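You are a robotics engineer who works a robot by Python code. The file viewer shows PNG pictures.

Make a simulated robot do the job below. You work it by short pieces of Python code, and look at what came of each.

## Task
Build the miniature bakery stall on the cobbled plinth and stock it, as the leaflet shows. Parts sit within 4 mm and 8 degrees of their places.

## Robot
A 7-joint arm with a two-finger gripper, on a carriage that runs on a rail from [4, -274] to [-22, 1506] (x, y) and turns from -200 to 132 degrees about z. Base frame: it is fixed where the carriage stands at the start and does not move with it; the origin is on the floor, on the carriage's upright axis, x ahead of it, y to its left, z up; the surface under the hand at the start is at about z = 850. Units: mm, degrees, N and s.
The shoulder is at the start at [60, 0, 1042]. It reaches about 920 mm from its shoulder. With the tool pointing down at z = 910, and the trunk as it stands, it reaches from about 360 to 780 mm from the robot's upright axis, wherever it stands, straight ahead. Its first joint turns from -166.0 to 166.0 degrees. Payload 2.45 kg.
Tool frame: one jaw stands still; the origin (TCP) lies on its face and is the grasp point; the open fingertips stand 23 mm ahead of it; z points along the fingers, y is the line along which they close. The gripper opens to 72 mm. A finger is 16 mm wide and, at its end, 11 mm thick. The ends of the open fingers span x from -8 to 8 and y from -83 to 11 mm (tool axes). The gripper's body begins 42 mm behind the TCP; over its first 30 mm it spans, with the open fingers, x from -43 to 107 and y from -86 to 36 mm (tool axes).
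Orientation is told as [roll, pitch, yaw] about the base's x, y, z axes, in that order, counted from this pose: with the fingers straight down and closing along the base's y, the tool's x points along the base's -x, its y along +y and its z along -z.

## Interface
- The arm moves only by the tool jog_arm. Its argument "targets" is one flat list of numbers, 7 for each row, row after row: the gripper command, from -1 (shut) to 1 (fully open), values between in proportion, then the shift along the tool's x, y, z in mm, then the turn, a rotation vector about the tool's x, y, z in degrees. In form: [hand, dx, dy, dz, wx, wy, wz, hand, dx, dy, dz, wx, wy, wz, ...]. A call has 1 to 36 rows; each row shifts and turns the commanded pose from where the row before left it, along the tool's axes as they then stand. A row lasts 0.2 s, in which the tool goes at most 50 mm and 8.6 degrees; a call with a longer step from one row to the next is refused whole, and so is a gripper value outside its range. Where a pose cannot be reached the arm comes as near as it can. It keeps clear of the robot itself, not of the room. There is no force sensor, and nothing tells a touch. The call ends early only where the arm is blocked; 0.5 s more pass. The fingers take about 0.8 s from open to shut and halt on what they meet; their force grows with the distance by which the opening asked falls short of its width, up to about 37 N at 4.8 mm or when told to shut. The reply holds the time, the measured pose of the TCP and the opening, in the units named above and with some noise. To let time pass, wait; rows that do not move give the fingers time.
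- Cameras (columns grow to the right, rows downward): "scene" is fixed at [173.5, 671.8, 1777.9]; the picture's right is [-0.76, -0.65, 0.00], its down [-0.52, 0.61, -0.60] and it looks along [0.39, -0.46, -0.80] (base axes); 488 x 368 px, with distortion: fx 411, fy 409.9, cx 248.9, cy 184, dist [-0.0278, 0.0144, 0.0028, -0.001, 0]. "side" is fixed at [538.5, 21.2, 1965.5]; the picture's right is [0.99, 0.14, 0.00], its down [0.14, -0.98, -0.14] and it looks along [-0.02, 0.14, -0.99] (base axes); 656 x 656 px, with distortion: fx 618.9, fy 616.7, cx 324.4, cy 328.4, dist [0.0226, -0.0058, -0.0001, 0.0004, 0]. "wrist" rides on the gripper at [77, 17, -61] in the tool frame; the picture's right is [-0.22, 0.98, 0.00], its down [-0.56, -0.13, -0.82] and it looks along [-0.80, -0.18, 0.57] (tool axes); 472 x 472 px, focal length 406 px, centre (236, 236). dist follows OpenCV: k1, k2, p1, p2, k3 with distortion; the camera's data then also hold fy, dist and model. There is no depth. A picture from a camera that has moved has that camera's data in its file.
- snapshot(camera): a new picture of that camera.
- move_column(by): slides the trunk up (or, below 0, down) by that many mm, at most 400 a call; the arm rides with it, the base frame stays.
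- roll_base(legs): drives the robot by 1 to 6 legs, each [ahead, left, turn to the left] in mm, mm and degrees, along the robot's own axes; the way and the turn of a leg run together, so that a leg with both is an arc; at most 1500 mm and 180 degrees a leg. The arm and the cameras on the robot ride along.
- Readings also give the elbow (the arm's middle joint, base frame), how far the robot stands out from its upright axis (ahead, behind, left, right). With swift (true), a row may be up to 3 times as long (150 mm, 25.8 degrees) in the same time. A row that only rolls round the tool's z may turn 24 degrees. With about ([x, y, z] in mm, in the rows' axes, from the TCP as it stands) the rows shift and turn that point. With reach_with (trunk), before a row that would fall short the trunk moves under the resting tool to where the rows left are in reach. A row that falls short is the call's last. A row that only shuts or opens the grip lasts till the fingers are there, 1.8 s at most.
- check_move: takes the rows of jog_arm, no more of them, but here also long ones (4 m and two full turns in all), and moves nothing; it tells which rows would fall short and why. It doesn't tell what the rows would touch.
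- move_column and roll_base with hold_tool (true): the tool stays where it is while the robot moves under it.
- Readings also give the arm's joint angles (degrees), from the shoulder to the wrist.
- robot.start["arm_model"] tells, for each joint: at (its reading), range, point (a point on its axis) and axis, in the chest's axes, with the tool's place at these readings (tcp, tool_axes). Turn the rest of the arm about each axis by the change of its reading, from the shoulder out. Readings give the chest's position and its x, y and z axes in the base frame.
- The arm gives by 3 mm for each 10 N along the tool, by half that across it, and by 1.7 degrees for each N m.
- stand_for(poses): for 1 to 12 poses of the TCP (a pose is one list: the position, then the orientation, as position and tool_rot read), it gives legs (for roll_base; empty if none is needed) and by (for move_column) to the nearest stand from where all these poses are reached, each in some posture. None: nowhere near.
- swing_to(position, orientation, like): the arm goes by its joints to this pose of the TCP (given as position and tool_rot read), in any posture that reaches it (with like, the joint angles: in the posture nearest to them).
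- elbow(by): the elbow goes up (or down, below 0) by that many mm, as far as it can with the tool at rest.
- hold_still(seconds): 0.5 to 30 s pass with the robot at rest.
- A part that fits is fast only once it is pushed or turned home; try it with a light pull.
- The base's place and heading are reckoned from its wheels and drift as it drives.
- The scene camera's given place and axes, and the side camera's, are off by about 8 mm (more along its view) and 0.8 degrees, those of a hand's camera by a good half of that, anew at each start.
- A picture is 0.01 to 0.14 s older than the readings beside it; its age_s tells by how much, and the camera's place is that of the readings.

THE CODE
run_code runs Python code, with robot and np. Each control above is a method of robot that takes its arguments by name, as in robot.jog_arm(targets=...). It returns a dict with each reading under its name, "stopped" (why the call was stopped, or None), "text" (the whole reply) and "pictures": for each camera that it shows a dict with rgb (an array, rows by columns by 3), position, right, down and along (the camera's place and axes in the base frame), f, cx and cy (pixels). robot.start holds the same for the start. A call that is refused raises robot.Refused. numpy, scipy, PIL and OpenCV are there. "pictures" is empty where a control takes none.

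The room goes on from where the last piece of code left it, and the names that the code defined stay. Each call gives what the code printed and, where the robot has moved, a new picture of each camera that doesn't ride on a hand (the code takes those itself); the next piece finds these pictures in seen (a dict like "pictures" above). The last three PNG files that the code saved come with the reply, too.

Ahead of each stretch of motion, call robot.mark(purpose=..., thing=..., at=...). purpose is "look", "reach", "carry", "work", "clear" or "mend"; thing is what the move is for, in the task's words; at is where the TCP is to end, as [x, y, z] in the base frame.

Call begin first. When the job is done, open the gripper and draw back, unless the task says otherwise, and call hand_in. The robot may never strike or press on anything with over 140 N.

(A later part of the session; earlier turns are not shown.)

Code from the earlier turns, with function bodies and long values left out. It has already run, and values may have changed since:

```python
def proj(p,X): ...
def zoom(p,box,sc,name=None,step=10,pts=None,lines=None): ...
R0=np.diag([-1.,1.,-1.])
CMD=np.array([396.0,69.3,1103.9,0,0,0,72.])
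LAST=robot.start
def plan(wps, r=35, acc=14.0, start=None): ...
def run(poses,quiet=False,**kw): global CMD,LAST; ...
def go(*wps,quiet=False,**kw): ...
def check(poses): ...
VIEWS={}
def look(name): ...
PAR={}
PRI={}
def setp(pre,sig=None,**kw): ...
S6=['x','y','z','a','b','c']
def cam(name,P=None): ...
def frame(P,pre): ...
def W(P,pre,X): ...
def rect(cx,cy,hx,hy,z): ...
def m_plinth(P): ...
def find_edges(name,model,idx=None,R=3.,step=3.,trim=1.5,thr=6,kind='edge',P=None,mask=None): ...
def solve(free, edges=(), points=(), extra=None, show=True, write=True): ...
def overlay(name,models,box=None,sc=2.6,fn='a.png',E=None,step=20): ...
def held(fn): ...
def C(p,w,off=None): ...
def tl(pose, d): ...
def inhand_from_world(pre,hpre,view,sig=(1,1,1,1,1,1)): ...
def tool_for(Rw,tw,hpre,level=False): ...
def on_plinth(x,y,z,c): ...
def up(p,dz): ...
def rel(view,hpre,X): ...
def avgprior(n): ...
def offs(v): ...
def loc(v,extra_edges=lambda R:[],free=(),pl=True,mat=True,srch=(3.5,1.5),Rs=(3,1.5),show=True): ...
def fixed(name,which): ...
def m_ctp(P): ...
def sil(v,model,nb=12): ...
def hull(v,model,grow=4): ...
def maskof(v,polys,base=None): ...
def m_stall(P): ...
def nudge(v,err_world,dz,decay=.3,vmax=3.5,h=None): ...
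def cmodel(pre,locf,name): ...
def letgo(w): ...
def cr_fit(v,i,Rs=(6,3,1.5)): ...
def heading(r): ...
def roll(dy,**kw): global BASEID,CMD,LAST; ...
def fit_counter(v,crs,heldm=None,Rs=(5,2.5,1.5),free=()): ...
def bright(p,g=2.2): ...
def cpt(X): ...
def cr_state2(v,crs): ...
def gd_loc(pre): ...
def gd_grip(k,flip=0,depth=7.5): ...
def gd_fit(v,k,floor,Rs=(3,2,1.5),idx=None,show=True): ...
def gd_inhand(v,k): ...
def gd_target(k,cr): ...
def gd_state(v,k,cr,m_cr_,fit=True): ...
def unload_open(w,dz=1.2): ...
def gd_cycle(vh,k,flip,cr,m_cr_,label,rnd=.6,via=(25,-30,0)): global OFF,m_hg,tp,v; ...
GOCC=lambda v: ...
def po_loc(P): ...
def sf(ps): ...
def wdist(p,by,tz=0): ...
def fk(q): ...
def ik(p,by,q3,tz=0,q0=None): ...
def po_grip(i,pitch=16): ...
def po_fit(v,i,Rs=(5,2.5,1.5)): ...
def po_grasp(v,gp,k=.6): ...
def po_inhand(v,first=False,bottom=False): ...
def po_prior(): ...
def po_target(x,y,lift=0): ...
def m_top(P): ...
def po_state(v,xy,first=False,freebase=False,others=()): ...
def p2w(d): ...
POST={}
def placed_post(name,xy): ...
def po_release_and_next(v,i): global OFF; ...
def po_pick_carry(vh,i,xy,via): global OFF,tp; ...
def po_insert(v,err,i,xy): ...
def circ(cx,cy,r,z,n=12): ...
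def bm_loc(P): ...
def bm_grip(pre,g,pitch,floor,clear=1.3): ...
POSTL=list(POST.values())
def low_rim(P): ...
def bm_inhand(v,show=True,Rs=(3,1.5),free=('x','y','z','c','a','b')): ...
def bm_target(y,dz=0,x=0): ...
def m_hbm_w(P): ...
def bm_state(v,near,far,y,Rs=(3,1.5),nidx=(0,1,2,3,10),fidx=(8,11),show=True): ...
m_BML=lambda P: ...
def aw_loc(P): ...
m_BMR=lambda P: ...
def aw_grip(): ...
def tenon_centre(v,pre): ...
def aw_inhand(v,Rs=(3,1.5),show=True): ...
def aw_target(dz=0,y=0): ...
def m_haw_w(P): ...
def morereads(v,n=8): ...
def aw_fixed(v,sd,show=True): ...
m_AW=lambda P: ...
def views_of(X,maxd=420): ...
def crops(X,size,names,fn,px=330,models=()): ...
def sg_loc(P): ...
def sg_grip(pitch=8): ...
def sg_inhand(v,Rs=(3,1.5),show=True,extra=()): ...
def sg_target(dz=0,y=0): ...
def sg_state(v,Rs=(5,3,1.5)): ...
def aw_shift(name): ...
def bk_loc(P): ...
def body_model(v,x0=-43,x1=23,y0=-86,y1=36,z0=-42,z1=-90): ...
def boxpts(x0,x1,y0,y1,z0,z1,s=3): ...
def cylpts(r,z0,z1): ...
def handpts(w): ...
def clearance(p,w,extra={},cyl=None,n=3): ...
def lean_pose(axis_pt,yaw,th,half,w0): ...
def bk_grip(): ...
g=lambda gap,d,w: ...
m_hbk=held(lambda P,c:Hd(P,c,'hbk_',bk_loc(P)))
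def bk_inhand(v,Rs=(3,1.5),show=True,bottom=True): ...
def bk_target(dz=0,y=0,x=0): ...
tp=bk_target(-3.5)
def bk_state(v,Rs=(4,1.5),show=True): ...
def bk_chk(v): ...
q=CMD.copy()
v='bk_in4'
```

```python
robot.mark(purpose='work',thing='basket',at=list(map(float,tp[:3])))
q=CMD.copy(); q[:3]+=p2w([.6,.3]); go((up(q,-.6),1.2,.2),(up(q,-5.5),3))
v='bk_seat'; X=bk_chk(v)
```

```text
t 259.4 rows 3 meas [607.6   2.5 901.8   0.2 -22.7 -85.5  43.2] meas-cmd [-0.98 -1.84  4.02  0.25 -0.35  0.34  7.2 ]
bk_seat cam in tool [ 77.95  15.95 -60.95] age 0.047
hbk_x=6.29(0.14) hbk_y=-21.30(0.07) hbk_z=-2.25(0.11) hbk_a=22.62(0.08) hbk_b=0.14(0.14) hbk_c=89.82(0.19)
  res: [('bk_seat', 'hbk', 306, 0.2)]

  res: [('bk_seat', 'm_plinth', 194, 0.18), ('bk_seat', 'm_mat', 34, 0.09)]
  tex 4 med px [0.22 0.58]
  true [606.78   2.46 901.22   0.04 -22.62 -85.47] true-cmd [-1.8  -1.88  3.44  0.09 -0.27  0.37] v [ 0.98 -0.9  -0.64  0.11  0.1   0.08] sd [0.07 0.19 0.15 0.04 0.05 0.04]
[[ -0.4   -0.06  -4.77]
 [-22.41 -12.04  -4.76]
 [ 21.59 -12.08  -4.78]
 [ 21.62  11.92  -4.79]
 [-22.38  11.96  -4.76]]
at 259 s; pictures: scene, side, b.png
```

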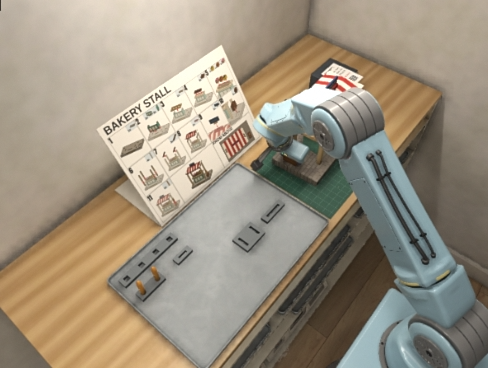

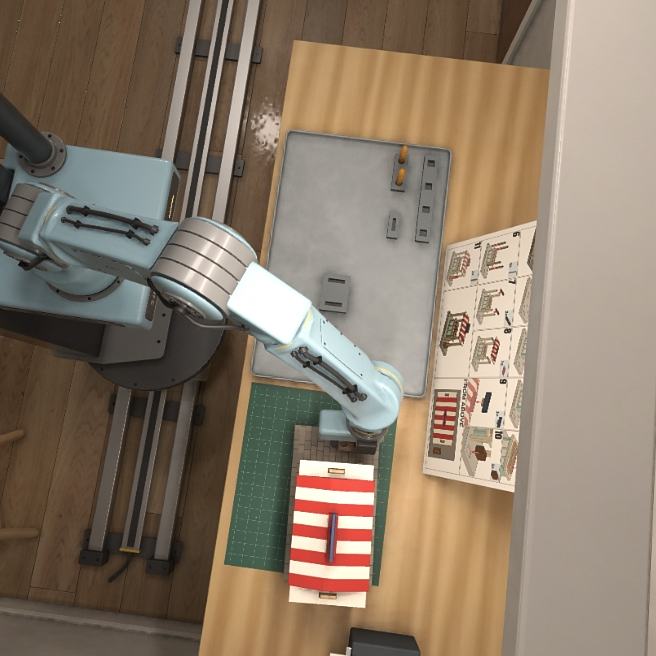

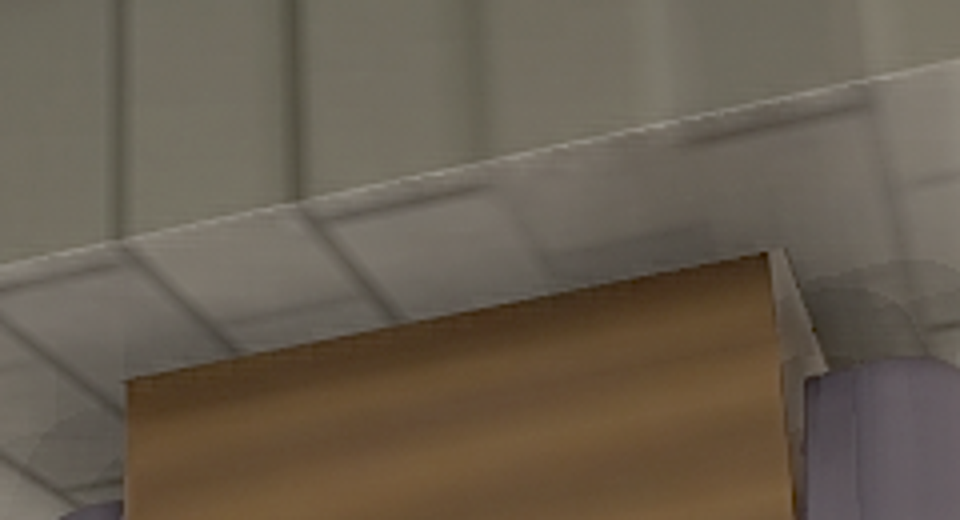

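```python
setp('rc_',d=(5,3))
def m_rc(P): return W(P,'pl_',rect(P['pl_bx'],P['pl_by'],P['pl_bl'],P['pl_bw'],-P['rc_d']))
L=views_of(W(PAR,'pl_',[25,126,0]),300); print(L[:12])
NS=[l[1] for l in L if not l[1].startswith('bk_')][:6]
crops(W(PAR,'pl_',[25,126,0]),32,NS,'a.png',models=[m_rc,m_plinth])
```

```text
[(115, 'bk_seat', [167.0, 131.0]), (116, 'bk_in', [162.0, 117.0]), (116, 'bk_in2', [162.0, 117.0]), (116, 'bk_in3', [162.0, 117.0]), (116, 'bk_in4', [166.0, 117.0]), (116, 'bk_over', [161.0, 104.0]), (118, 'bk_over2', [166.0, 112.0]), (137, 'sp2_seat', [442.0, 109.0]), (143, 'sp2_in', [434.0, 93.0]), (147, 'sp2_over', [425.0, 86.0]), (226, 'p3_seat', [295.0, 112.0]), (231, 'cr3_in2', [194.0, 194.0])]
at 259 s; pictures: a.png
```

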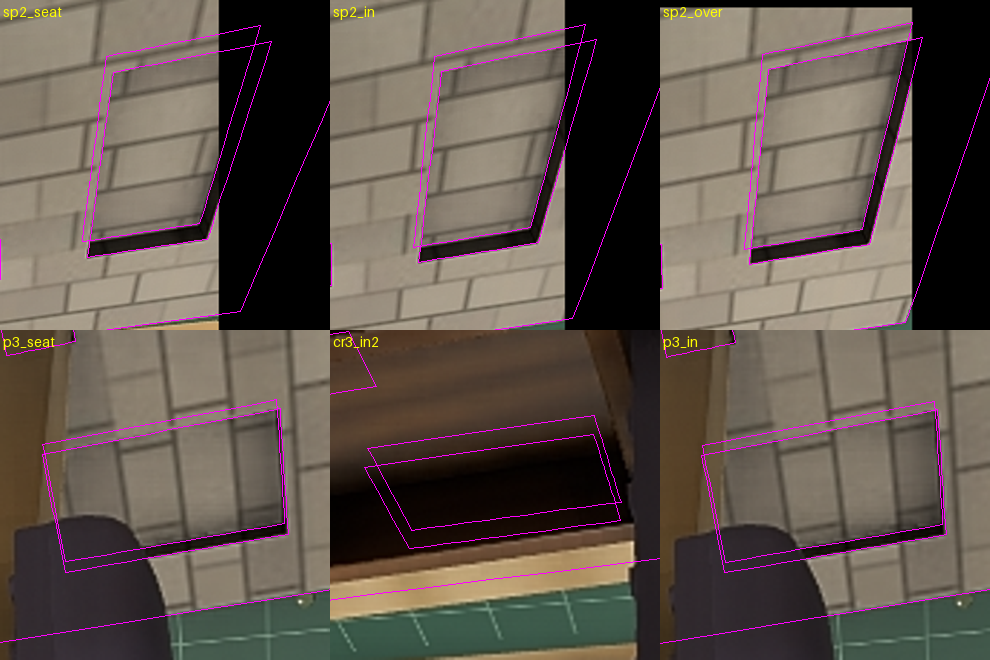

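```python
setp('BK_',x=(PAR['pl_bx']-.3,.4),y=(PAR['pl_by'],.4),z=(28.9,.3),c=(0,.5),a=(0,.1),b=(0,.1))
m_BK=lambda P:W(P,'pl_',W(P,'BK_',bk_loc(P))); m_BK.__name__='BK'
DS=[0,2,5,9,14]; setp('gn_',L=(70,1),r0=(2,.7),r1=(3.5,1),r2=(4.8,1),r3=(5.6,1),r4=(6,.5))
def bg_segs(P,R,t,cpos):
    """outline of a baguette (top centre t, axes R) as seen from cpos; 0-8 one side (top down), 9-17 the other, 18-25 top disc, 26-33 bottom disc"""
    rs=[P['gn_r%d'%i] for i in range(5)]; L=P['gn_L']; ds=DS+[L-d for d in DS[::-1]]; rs=rs+rs[::-1]; cl=(cpos-t)@R; az=np.arctan2(cl[1],cl[0]); D=np.hypot(cl[0],cl[1]); S=[]
    for s in(1,-1):
        for i in range(9):
            k=(rs[i+1]-rs[i])/(ds[i+1]-ds[i]); cs=np.clip((rs[i]+k*(-cl[2]-ds[i]))/D,-.98,.98); a=az+s*np.arccos(cs)
            S.append([[rs[j]*np.cos(a),rs[j]*np.sin(a),-ds[j]] for j in(i,i+1)])
    S+=circ(0,0,rs[0],0,8)+circ(0,0,rs[0],-L,8)
    return np.array(S,float)@R.T+t
def mk_bg(pre):
    f=held(lambda P,c:bg_segs(P,*frame(P,pre),c['position'])); f.__name__=pre; return f
setp('g1_',x=(607.5,3),y=(535,3),z=(925,2),c=(0,.01),a=(0,1),b=(0,1)); setp('g2_',x=(608,3),y=(490,3),z=(925,2),c=(0,.01),a=(0,1),b=(0,1))
m_g1,m_g2=mk_bg('g1_'),mk_bg('g2_'); NG=['p3_grip','p2_grip','p3_hover','p1_grip','p2_hover','p1_hover']
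pts=[('p2_grip',lambda P:W(P,'g2_',[[0,0,0]]),np.array([[382.8,164.6]]),.5),('p2_grip',lambda P:W(P,'g1_',[[0,0,0]]),np.array([[381.4,240.2]]),.5),('p3_grip',lambda P:W(P,'g2_',[[0,0,0]]),np.array([[384.8,64]]),.5),('p3_grip',lambda P:W(P,'g1_',[[0,0,0]]),np.array([[382.6,165.6]]),.5)]
solve(['g1_x','g1_y','g1_z','g2_x','g2_y','g2_z'],points=pts)
for n in NG:
    for k in S6: PRI['v_'+n+k]=(PAR['v_'+n+k],.6 if k in 'xyz' else .08)
for R_ in(3,1.5):
    ES=[]
    for n in NG:
        for m in(m_g1,m_g2):
            mk=maskof(n,[hull(n,m_g2,2)] if m is m_g1 else []); e=find_edges(n,m,[1,2,3,4,10,11,12,13]+list(range(18,26)),R=R_,step=2,trim=.3,mask=mk,thr=4); ES.append((n,m,e,.3))
    for n in('sd17','sc16'):
        for m in(m_g1,m_g2): ES.append((n,m,find_edges(n,m,[4,13],R=1.5,step=2),.5))
    solve(['g1_*','g2_*','gn_r*']+['v_'+n+k for n in NG for k in S6],edges=ES,points=pts,show=R_==1.5)
crops(np.array([608,512,895.]),52,NG+['sd17','sc16'],'a.png',models=[m_g1,m_g2])
```

```text
g1_x=608.47(0.34) g1_y=531.42(0.90) g1_z=926.68(1.25) g2_x=609.07(0.28) g2_y=487.76(0.46) g2_z=927.15(1.03)
  res: []
gn_r0=1.78(0.02) gn_r1=4.00(0.04) gn_r2=4.74(0.07) gn_r3=5.66(0.04) gn_r4=5.96(0.03) g1_x=608.10(0.29) g1_y=533.88(0.51) g1_z=924.61(0.71) g1_c=0.00(0.01) g1_a=-0.26(0.49) g1_b=-0.10(0.15) g2_x=608.70(0.28) g2_y=489.56(0.36) g2_z=924.66(0.67) g2_c=-0.00(0.01) g2_a=0.13(0.27) g2_b=-0.02(0.13)
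  res: [('p3_grip', 'g1_', 55, 0.09), ('p3_grip', 'g2_', 43, 0.12), ('p2_grip', 'g1_', 60, 0.08), ('p2_grip', 'g2_', 53, 0.1), ('p3_hover', 'g1_', 39, 0.09), ('p3_hover', 'g2_', 30, 0.14), ('p1_grip', 'g1_', 56, 0.1), ('p1_grip', 'g2_', 60, 0.07), ('p2_hover', 'g1_', 47, 0.1), ('p2_hover', 'g2_', 42, 0.1), ('p1_hover', 'g1_', 48, 0.1), ('p1_hover', 'g2_', 46, 0.07), ('sd17', 'g1_', 3, 0.9), ('sc16', 'g1_', 4, 0.56), ('sc16', 'g2_', 4, 0.38)]
at 259 s; pictures: a.png
```

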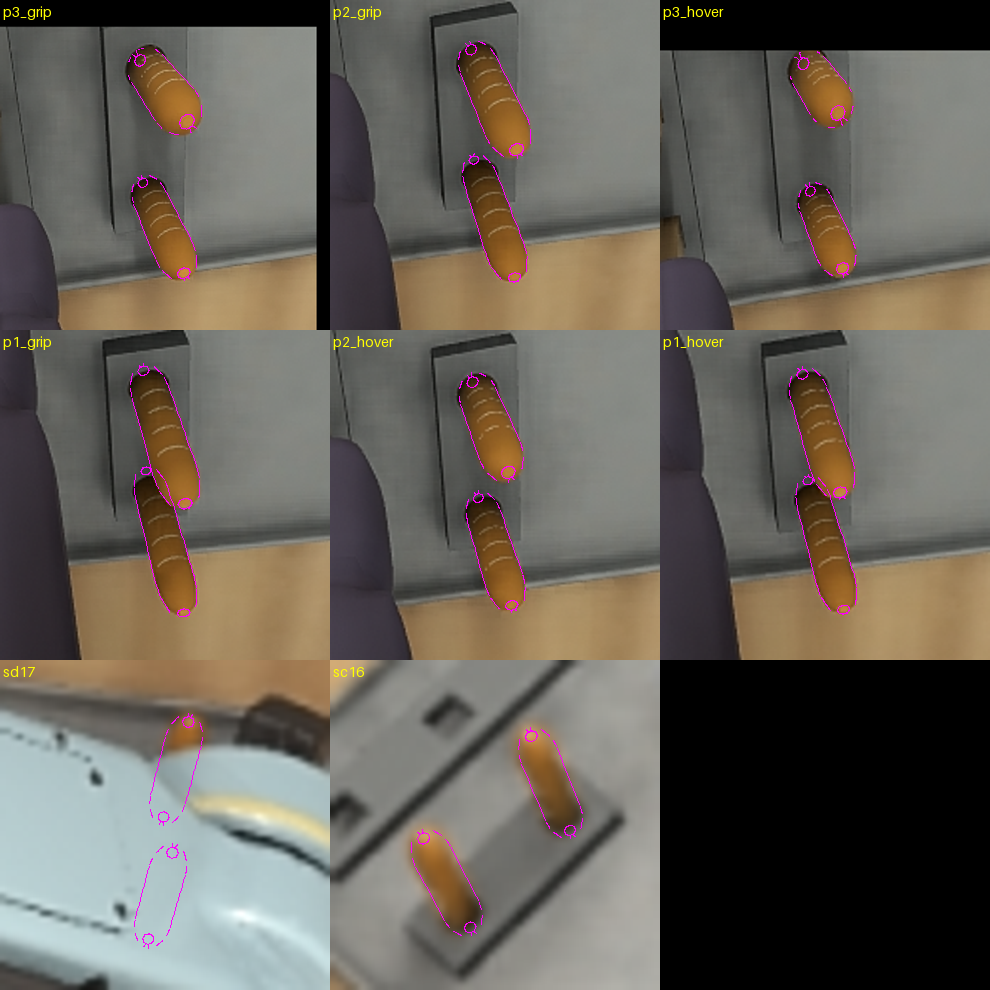

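```python
for k in [k for k in PAR if k.startswith('gn_r')]: PRI[k]=(PAR[k],.05)
def bg_grip(pre,yaw,th,w0): return lean_pose(W(PAR,pre,[0,0,-32.6]),yaw,th,6,w0)
gp=bg_grip('g1_',-86,25,0); print(gp)
q=CMD+[0,0,1.0,0,0,0,0]; q2=q.copy(); q2[6]=54
a=tl(q2,[0,3.5,-5]); b=tl(q2,[0,4,-42])
OFF=np.array([-3.8,0,1.8,0,0,.4]); h=tl(gp,[0,5,-44])
ps=plan([(a,7,1.5),(b,26,18),(np.r_[616,330,1005,0,-24,-86,34],48,70),(C(tl(h,[0,0,-34])+[0,-16,0,0,0,0],24),44,16),(C(h,24),14)],start=q2)
t=check(np.vstack([q,q2,ps])); print(len(ps),t); print(np.round(ps[:,:3],0).tolist()); print(min(clearance(p[:6]+OFF,p[6],n=1)[0] for p in ps)); assert 'every row' in t
robot.mark(purpose='clear',thing='basket',at=list(map(float,b[:3])))
run([q,q2],quiet=True)
robot.mark(purpose='reach',thing='baguette',at=list(map(float,gp[:3])))
run(ps); v='g1_hover'; look(v); avgprior(v); print(offs(v))
overlay(v,[m_g1,m_g2],(100,0,340,300),3.3,'a.png')
fixed('sd20','side'); fixed('sc20','scene'); crops(W(PAR,'pl_',[25,126,15]),45,['sd20','sc20'],'b.png',models=[m_BK])
```

```text
[612.47 543.78 912.85   0.   -25.   -86.  ]
18 every row is in reach
[[612.0, 7.0, 904.0], [612.0, 13.0, 919.0], [612.0, 32.0, 940.0], [612.0, 72.0, 949.0], [613.0, 115.0, 958.0], [613.0, 157.0, 967.0], [614.0, 200.0, 977.0], [615.0, 243.0, 986.0], [615.0, 286.0, 995.0], [616.0, 329.0, 999.0], [617.0, 372.0, 1000.0], [617.0, 414.0, 997.0], [618.0, 456.0, 992.0], [618.0, 498.0, 988.0], [619.0, 536.0, 984.0], [619.0, 560.0, 975.0], [620.0, 562.0, 960.0], [620.0, 563.0, 951.0]]
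(9.2, 'fix', 'plinth')
t 264.2 rows 18 meas [612.6 562.5 952.4   0.4 -25.  -86.4  24. ] meas-cmd [-7.36 -0.18  1.47  0.4   0.    0.    0.  ]
g1_hover cam in tool [ 77.79  17.52 -61.2 ] age 0.034
[-7.47  0.56  1.75  0.35 -0.06  0.01]
at 264 s; pictures: scene, side, a.png, b.png
```

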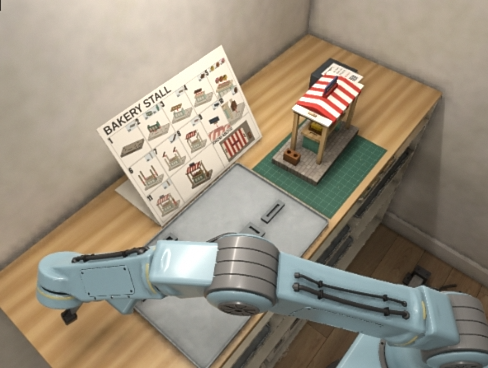

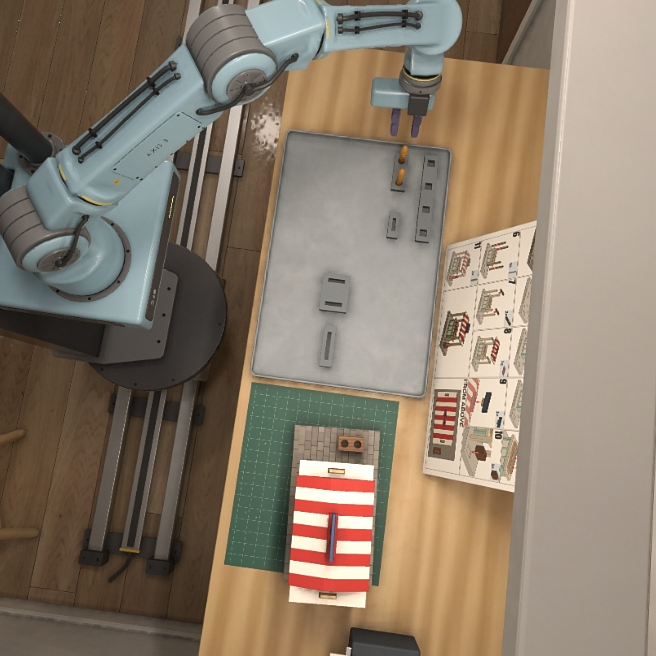

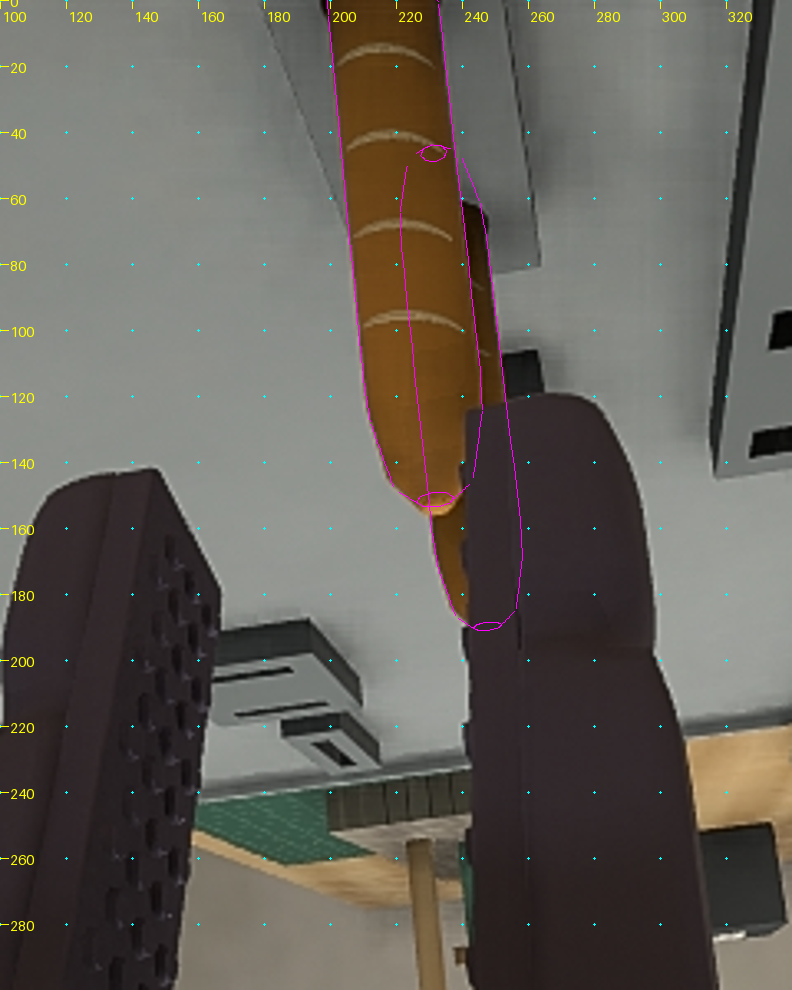

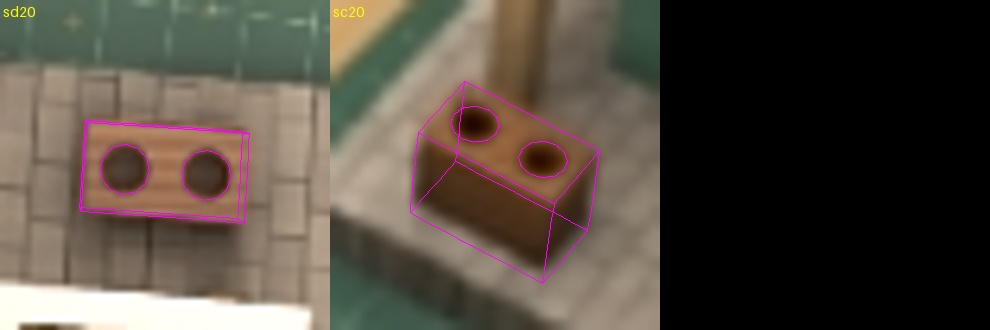

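```python
v='g1_hover'
setp('g1_',x=(608.1,1),y=(533.9,.8),z=(925,.8),a=(0,.3),b=(0,.3))
mk=maskof(v,[]).copy(); mk[:121,:260]=0; mk[56:,238:]=1
for R_ in(3,1.5):
    e=find_edges(v,m_g1,[1,2,3,4,10,11,12,13]+list(range(18,26)),R=R_,step=2,trim=.3,mask=mk,thr=4); solve(['g1_*'],edges=[(v,m_g1,e,.3)],show=R_==1.5)
def bg_grip(pre,yaw,th,w0): return lean_pose(W(PAR,pre,[0,0,-31]),yaw,th,6,w0)
def bias_at(p): return np.array([-3.3-.007*p[1],-.6,2.])
gp=bg_grip('g1_',-86,25,0); o=offs(v); B_=bias_at(gp); off=np.r_[B_+.7*(o[:3]-B_),o[3:]*.8]; print(gp,off)
g=lambda gap,d,w:C(tl(gp,[0,gap,-d]),w,off)
ps=plan([(g(4,34,24),10,3),(g(2.8,4,22),15,2),(g(.1,0,20),5)]); q=ps[-1].copy(); q[6]=6
t=check(np.vstack([ps,q])); assert 'every row' in t,t
run(np.vstack([ps,q]))
v='g1_grip'; look(v); avgprior(v); print(offs(v),LAST['width'])
inhand_from_world('g1_','hbg_',v)
def _hbg(P,c):
    Rh,th=frame(P,'hbg_'); U=c['Rt']@R0; return bg_segs(P,U@Rh,U@th+c['pt'],c['position'])
m_hbg=held(_hbg); m_hbg.__name__='hbg'
overlay(v,[m_hbg],(130,0,330,300),3.3,'a.png')
```

```text
g1_x=608.08(0.09) g1_y=533.16(0.53) g1_z=925.34(0.23) g1_c=-0.00(0.01) g1_a=0.03(0.29) g1_b=0.02(0.09)
  res: [('g1_hover', 'g1_', 101, 0.13)]
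[612.38 543.22 915.19   0.   -25.   -86.  ] [-7.36  0.21  1.82  0.28 -0.05  0.01]
t 266.3 rows 5 meas [613.8 541.5 914.6  -0.5 -25.1 -85.7   9.7] meas-cmd [-6.04 -1.51  1.24 -0.22 -0.15  0.31  3.7 ]
g1_grip cam in tool [ 78.25  16.48 -61.76] age 0.036
[-6.7  -0.48  1.66 -0.14 -0.23  0.2 ] 9.7
hbg_ [12.52 -5.77  5.47 25.17  1.36 86.21]
at 266 s; pictures: scene, side, a.png
```

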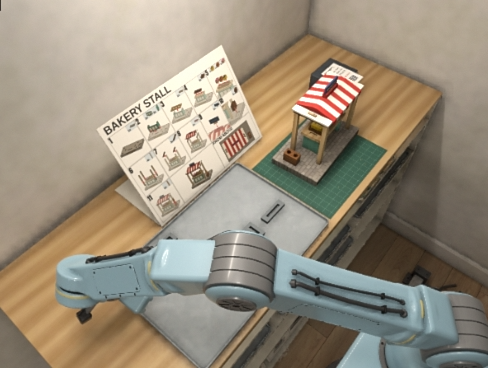

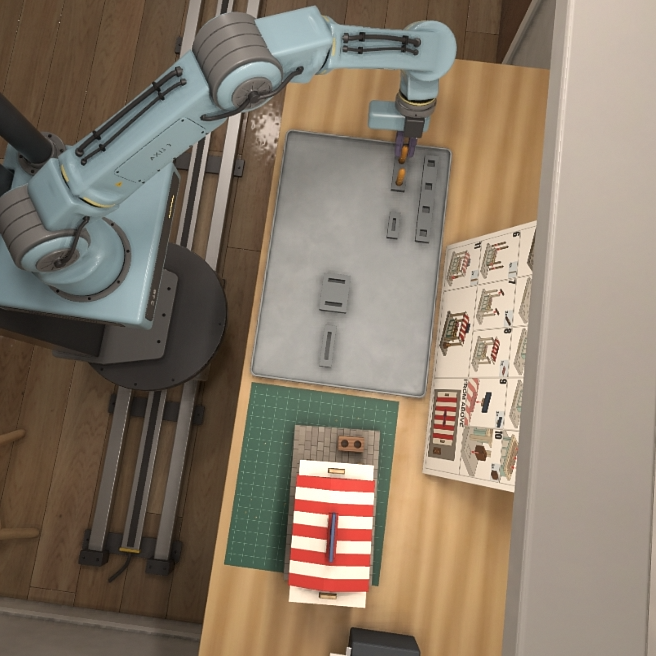

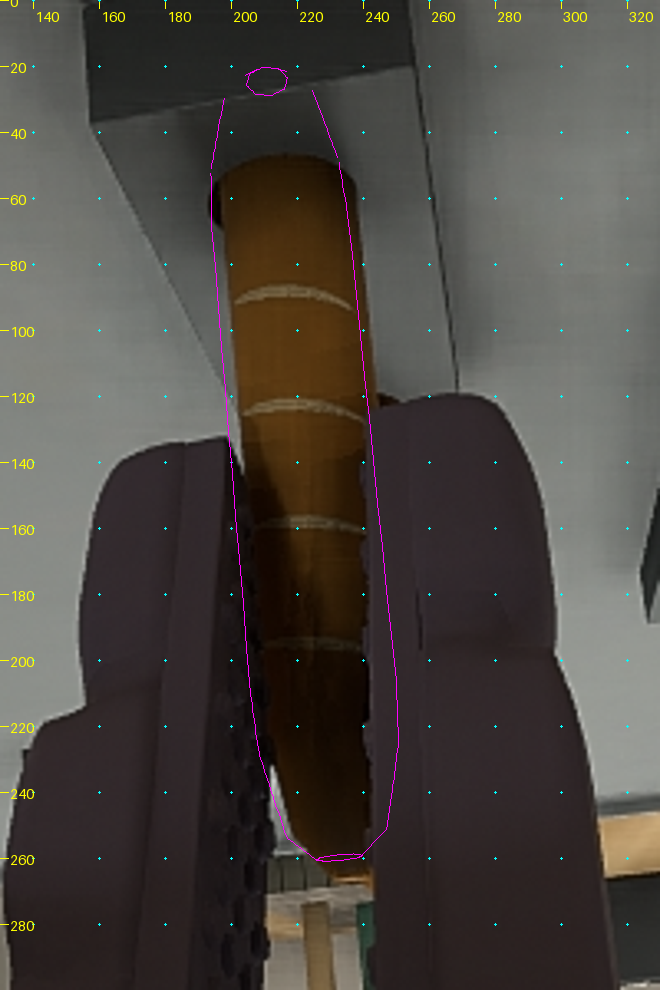

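```python
def bg_inhand(v,Rs=(3,1.5),idx=(4,13,10,11,12,1,2,3),show=True,v0=70):
    mk=np.zeros((472,472),np.uint8); mk[120:,236:]=1; mk[128:232,:236]=1; mk[:v0]=1
    for R_ in Rs:
        e=find_edges(v,m_hbg,idx,R=R_,step=2,trim=.3,mask=mk,thr=4); solve(['hbg_x','hbg_y','hbg_z','hbg_a','hbg_b'],edges=[(v,m_hbg,e,.3)],show=show and R_==Rs[-1])
    return e
setp('hbg_',x=(12.5,.8),y=(-4.9,.5),z=(5.5,.7),a=(25.2,.4),b=(0,.6),c=(90,.01))
e=bg_inhand(v,(4,2,1.5)); overlay(v,[m_hbg],(130,0,330,300),3.3,'b.png',E=e)
def bg_target(side,phi,dz=0,y=0,x=0): return tool_for(*on_plinth(PAR['BK_x']+11*side+x,PAR['BK_y']+y,29+PAR['gn_L']+dz,phi),'hbg_')
tp=bg_target(-1,0,-32); print(tp); OFF=np.r_[bias_at(tp)+[.5,-.6,0],.1,-.1,.35]
ps=plan([(up(CMD,18),10,5),(CMD+[-22,0,72,0,0,0,0],30,25),(np.r_[592,330,1000,0,-25,-86,6],48,60),(C(bg_target(-1,0,16,34),6),42,16),(C(bg_target(-1,0,9),6),12,3),(C(bg_target(-1,0,4.5),6),5)])
t=check(ps); print(len(ps),t); print(np.round(ps[:,:3],0).tolist()); cl=min(clearance(p[:6]+OFF,12,n=1)[0] for p in ps); print(cl)
assert 'every row' in t and cl[0]>8
robot.mark(purpose='carry',thing='baguette',at=list(map(float,tp[:3]))); run(ps)
v='g1_over'; look(v); avgprior(v); print(offs(v))
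overlay(v,[m_hbg,m_plinth,m_BK,m_ctp]+POSTL,None,2,'a.png'); zoom(bright(VIEWS[v],1.4),(150,0,330,120),5.5,'c.png')
```

```text
hbg_x=13.18(0.49) hbg_y=-5.08(0.16) hbg_z=5.80(0.50) hbg_a=25.05(0.37) hbg_b=-0.48(0.19)
  res: [('g1_grip', 'hbg', 64, 0.12)]
[579.45   3.18 928.54  -0.51 -25.05 -85.48]
19 every row is in reach
[[620.0, 543.0, 922.0], [619.0, 543.0, 934.0], [610.0, 543.0, 956.0], [599.0, 532.0, 984.0], [596.0, 488.0, 989.0], [595.0, 443.0, 992.0], [594.0, 398.0, 995.0], [593.0, 352.0, 998.0], [591.0, 308.0, 997.0], [589.0, 266.0, 994.0], [588.0, 225.0, 991.0], [586.0, 183.0, 987.0], [584.0, 142.0, 984.0], [582.0, 101.0, 980.0], [581.0, 61.0, 977.0], [580.0, 34.0, 973.0], [581.0, 19.0, 971.0], [582.0, 7.0, 968.0], [582.0, 4.0, 963.0]]
(15.8, 'block', 'awn')
t 270.5 rows 19 meas [580.5   2.5 965.9  -0.3 -25.1 -85.5   9.7] meas-cmd [-1.77 -1.88  2.86  0.31 -0.15  0.33  3.7 ]
g1_over cam in tool [ 78.04  17.22 -61.5 ] age 0.039
[-2.1  -0.94  3.13  0.33 -0.14  0.24]
at 270 s; pictures: scene, side, b.png, a.png, c.png
```

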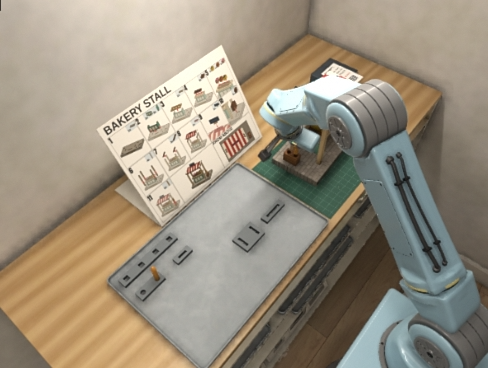

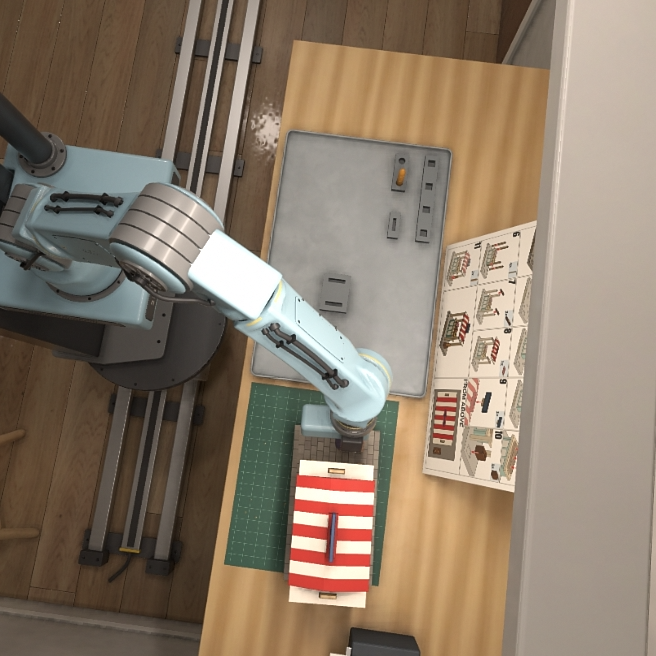

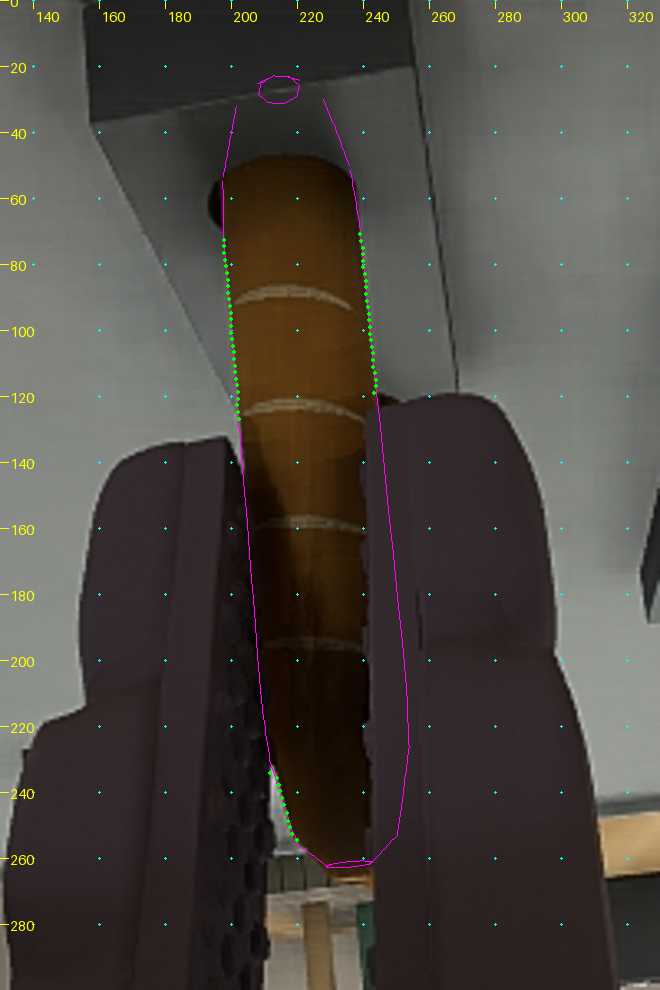

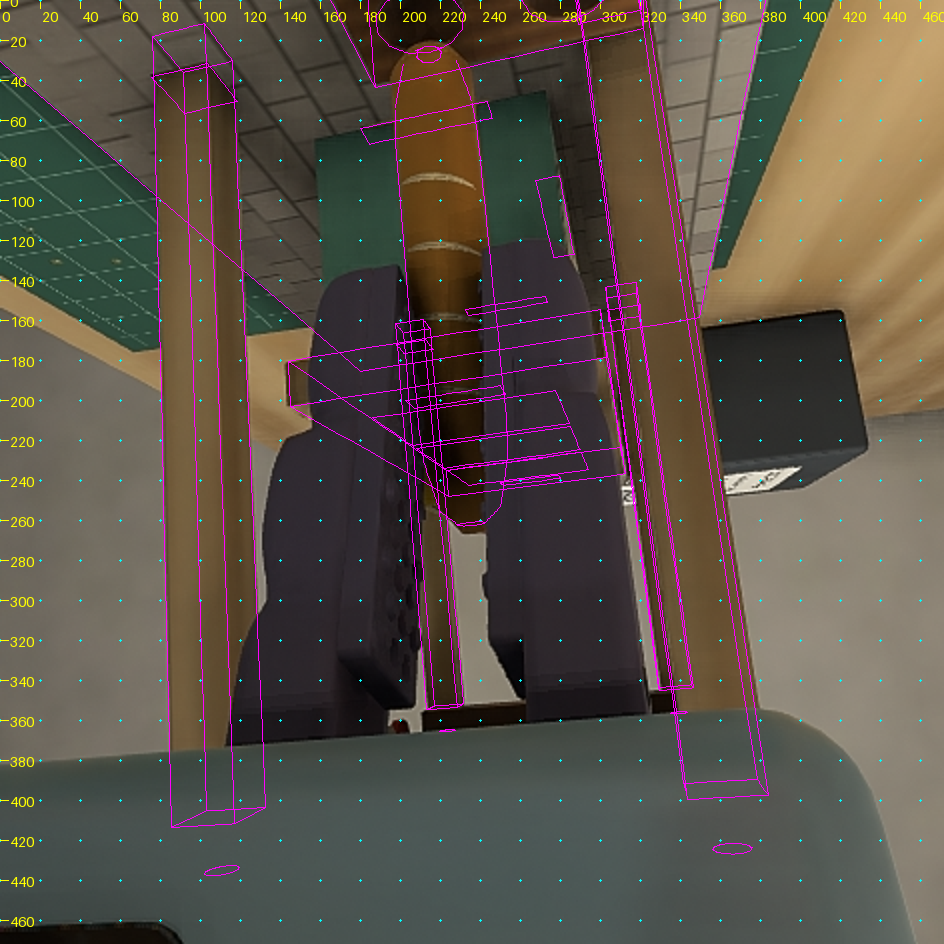

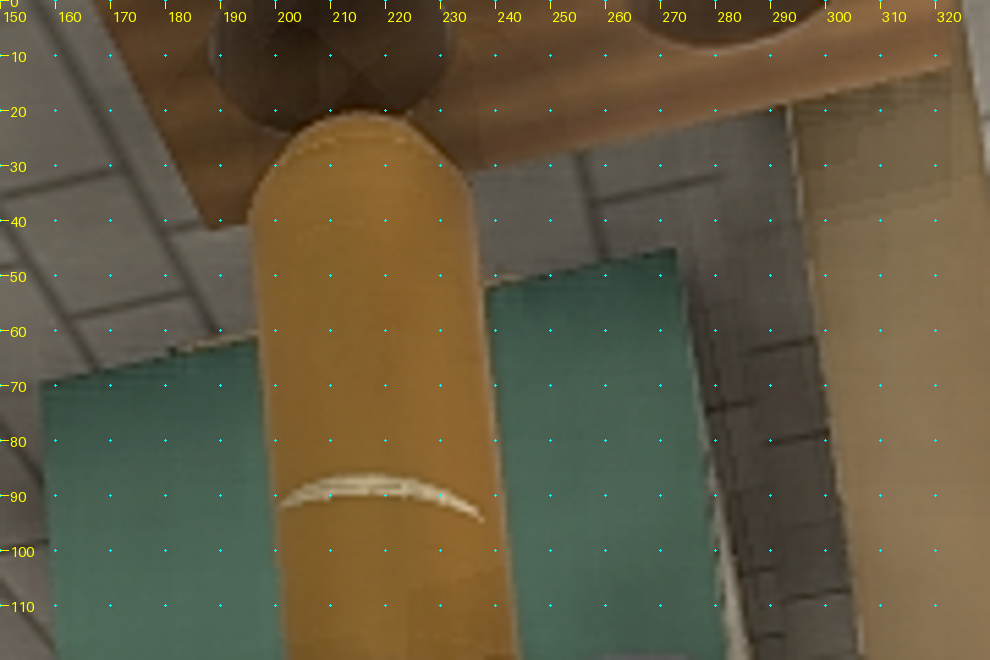

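```python
setp('gn_',rb=(3.8,1),hc=(3.5,1.5))
def bg_segs(P,R,t,cpos):
    rs=[P['gn_r%d'%i] for i in range(5)]; L=P['gn_L']; ds=DS+[L-14,L-10,L-7,L-P['gn_hc'],L]; rs=rs+[rs[4]]*4+[P['gn_rb']]; cl=(cpos-t)@R; az=np.arctan2(cl[1],cl[0]); D=np.hypot(cl[0],cl[1]); S=[]
    for s in(1,-1):
        for i in range(9):
            k=(rs[i+1]-rs[i])/(ds[i+1]-ds[i]); cs=np.clip((rs[i]+k*(-cl[2]-ds[i]))/D,-.98,.98); a=az+s*np.arccos(cs)
            S.append([[rs[j]*np.cos(a),rs[j]*np.sin(a),-ds[j]] for j in(i,i+1)])
    S+=circ(0,0,rs[0],0,8)
    aa=az+np.linspace(-.7,.7,4); pp=np.c_[rs[-1]*np.cos(aa),rs[-1]*np.sin(aa),np.full(4,-L)]; S+=[[pp[i],pp[i+1]] for i in range(3)]   # 26-28 near arc of the foot
    return np.array(S,float)@R.T+t
mk=np.zeros((472,472),np.uint8); mk[118:]=1
for R_ in(3,1.5):
    e=find_edges(v,m_hbg,[4,5,6,7,8,13,14,15,16,17,26,27,28],R=R_,step=1.5,trim=.3,mask=mk,thr=4); solve(['hbg_x','hbg_y','hbg_z','hbg_a','hbg_b','gn_rb','gn_hc'],edges=[(v,m_hbg,e,.3)],show=R_==1.5)
def bg_loc(v,others=(),Rs=(4,1.5),show=True):
    p=VIEWS[v]; hb=[hull(v,m_hbg,2)]+[hull(v,m,2) for m in others]; mk=maskof(v,hb)
    p['occ']=hb+[hull(v,m_stall),hull(v,m_top),hull(v,m_BK,2),hull(v,POST['FR'],2),hull(v,POST['BR'],2)]; p.pop('_m',None)
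    mkp=maskof(v,hb+[hull(v,m_BK,2)])
    for k in 'xyz': PRI['v_'+v+k]=(PRI['v_'+v+k][0],.7)
    def ee(R):
        a_,o_=sil(v,m_BK); out=[(v,m_BK,find_edges(v,m_BK,sorted(set(i for i in a_ if i<4))+list(range(12,36)),R=min(R,3),step=2,trim=.4,mask=mk,thr=4),.3)]
        for n in('FR','BR'):
            e=find_edges(v,POST[n],[i for i in sil(v,POST[n])[1] if i>=8],R=min(R,2.5),mask=mkp); out.append((v,POST[n],e,.8))
        return out
    ed,tp_=loc(v,extra_edges=ee,free=['BK_x','BK_y','BK_z','BK_c'],Rs=Rs,show=show); return np.vstack([x[2] for x in ed if len(x[2])])
def bg_err(v,side):
    X=rel(v,'hbg_',[[0,0,-PAR['gn_L']],[0,0,0]])-W(PAR,'BK_',[11*side,0,0]); print('foot',X[0],'top',X[1]); return X
E=bg_loc(v); X=bg_err(v,-1)
overlay(v,[m_hbg,m_BK],(150,0,330,120),5.5,'a.png',E=np.vstack([e,E]),step=0)
```

```text
hbg_x=13.31(0.34) hbg_y=-4.81(0.13) hbg_z=6.95(0.30) hbg_a=25.14(0.35) hbg_b=-0.33(0.13) gn_rb=3.80(0.16) gn_hc=3.18(0.14)
  res: [('g1_over', 'hbg', 118, 0.12)]
BK_x=24.49(0.07) BK_y=126.14(0.18) BK_z=28.85(0.14) BK_c=0.34(0.16)
  res: [('g1_over', 'm_plinth', 87, 0.08), ('g1_over', 'm_mat', 97, 0.07), ('g1_over', 'BK', 105, 0.2), ('g1_over', 'FR', 227, 0.2), ('g1_over', 'BR', 113, 0.37)]
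  tex 8 med px [0.32 0.19]
  true [579.72   2.68 965.8   -0.3  -25.17 -85.6 ] true-cmd [-2.55 -1.69  2.77  0.32 -0.22  0.23] v [-0.24 -1.11 -0.52 -0.08  0.01  0.02] sd [0.08 0.11 0.09 0.03 0.03 0.03]
foot [ 0.67 -0.38  6.51] top [ 0.61 -0.34 76.51]
at 270 s; pictures: a.png
```

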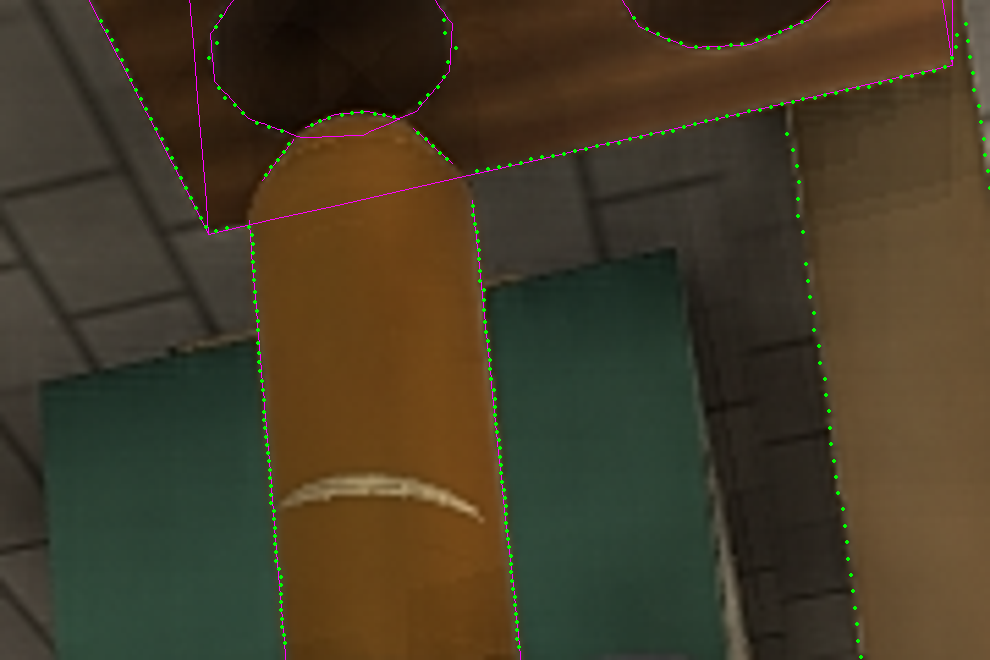

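```python
robot.mark(purpose='work',thing='baguette',at=list(map(float,tp[:3])))
for k in('rb','hc'): PRI['gn_'+k]=(PAR['gn_'+k],.05)
BIAS=np.array([-2.6,-1.4,2.])
nudge(v,p2w(X[0]),-14,decay=.2,h=2.5,vmax=5)
def bg_chk(v,side,others=(),v0=0):
    look(v); avgprior(v)
    setp('hbg_',x=(PAR['hbg_x'],.1),z=(PAR['hbg_z'],.1),y=(PAR['hbg_y'],.3),a=(PAR['hbg_a'],.2),b=(PAR['hbg_b'],.5))
    c=cam(v); vrim=proj(c,W(PAR,'pl_',W(PAR,'BK_',[11*side,0,0])))[1]
    if vrim<100: bg_inhand(v,idx=(4,5,6,7,13,14,15,16),v0=max(int(vrim)+8,45))
    for k in 'xy': PRI['BK_'+k]=(PAR['BK_'+k],.6)
    PRI['BK_z']=(28.85,.8); E=bg_loc(v,others); X=bg_err(v,side); overlay(v,[m_hbg,m_BK],(120,0,360,200),4,'a.png',E=E,step=0); return X
v='g1_in'; X=bg_chk(v,-1)
```

```text
nudge [-0.69  0.27] -14
t 271.8 rows 4 meas [578.8   3.8 951.5  -0.3 -25.1 -85.5   9.7] meas-cmd [-2.78 -0.84  2.46  0.31 -0.15  0.33  3.7 ]
g1_in cam in tool [ 78.19  15.5  -60.56] age 0.034
hbg_x=13.31(0.10) hbg_y=-4.86(0.15) hbg_z=6.95(0.10) hbg_a=25.12(0.18) hbg_b=-0.38(0.18)
  res: [('g1_in', 'hbg', 58, 0.12)]
BK_x=24.56(0.06) BK_y=126.21(0.14) BK_z=28.91(0.11) BK_c=0.12(0.17)
  res: [('g1_in', 'm_plinth', 90, 0.09), ('g1_in', 'm_mat', 87, 0.06), ('g1_in', 'BK', 202, 0.28), ('g1_in', 'FR', 194, 0.31), ('g1_in', 'BR', 99, 0.59)]
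  tex 18 med px [0.31 0.18]
  true [578.49   3.67 951.59  -0.34 -25.19 -85.61] true-cmd [-3.09 -0.98  2.55  0.27 -0.24  0.22] v [ 2.02 -1.01  0.46 -0.04  0.06  0.05] sd [0.07 0.09 0.07 0.03 0.03 0.03]
foot [-0.58  0.54 -7.75] top [-0.65  0.63 62.25]
at 272 s; pictures: scene, side, a.png
```

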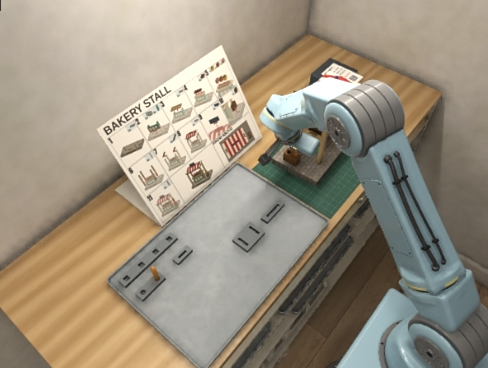

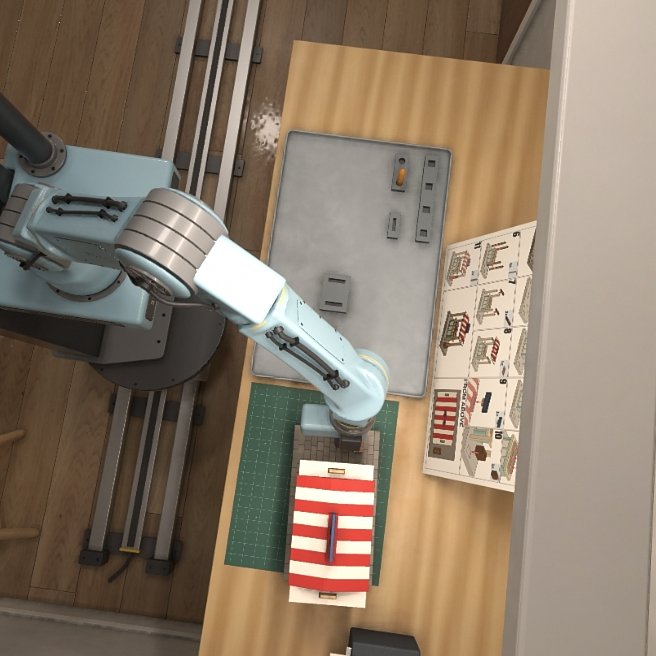

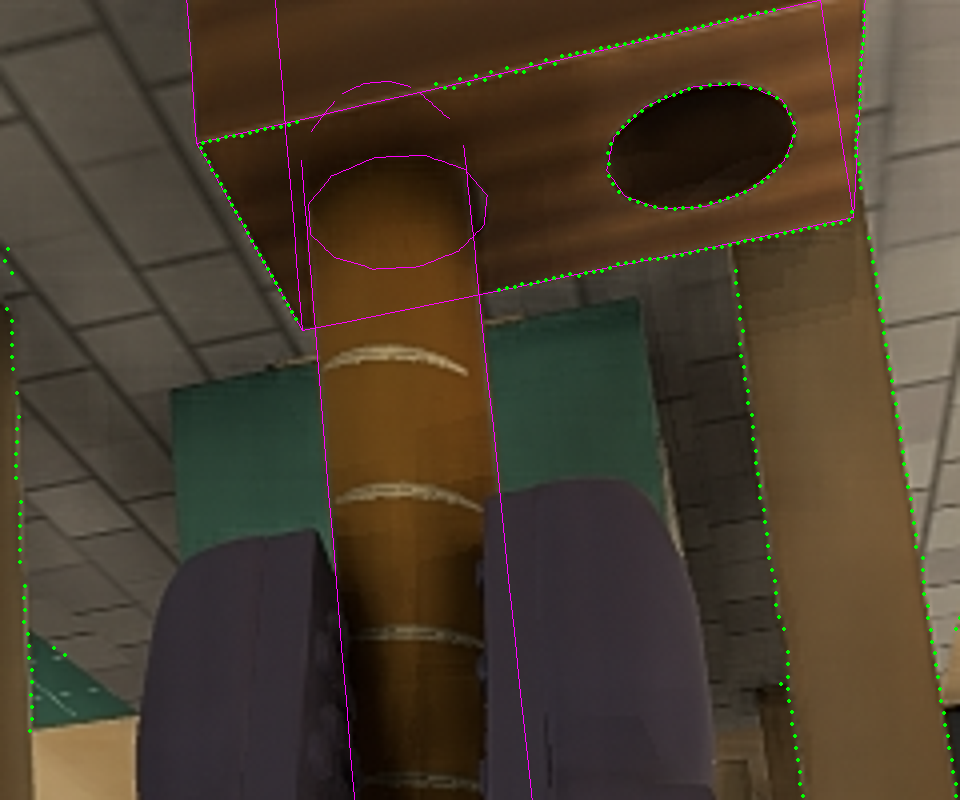

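```python
nudge(v,p2w(X[0])*.85,-18.5,decay=.1,h=1.5,vmax=7)
v='g1_in2'; X=bg_chk(v,-1)
```

```text
nudge [ 0.48 -0.38] -18.5
t 273.1 rows 4 meas [579.3   2.5 933.5  -0.3 -25.1 -85.5   9.7] meas-cmd [-2.76 -1.77  2.96  0.31 -0.15  0.33  3.7 ]
g1_in2 cam in tool [ 77.74  16.67 -60.58] age 0.041
BK_x=24.74(0.05) BK_y=125.62(0.14) BK_z=28.76(0.08) BK_c=0.64(0.18)
  res: [('g1_in2', 'm_plinth', 94, 0.09), ('g1_in2', 'm_mat', 59, 0.06), ('g1_in2', 'BK', 177, 0.27), ('g1_in2', 'FR', 157, 0.36), ('g1_in2', 'BR', 79, 0.66)]
  tex 26 med px [0.23 0.14]
  true [579.23   2.61 933.41  -0.34 -25.21 -85.62] true-cmd [-2.82 -1.66  2.88  0.27 -0.26  0.21] v [ 1.08 -0.47  0.08 -0.06 -0.01  0.03] sd [0.06 0.07 0.06 0.03 0.02 0.03]
foot [ -0.09   0.1  -25.78] top [-0.17  0.21 44.22]
at 273 s; pictures: scene, side, a.png
```

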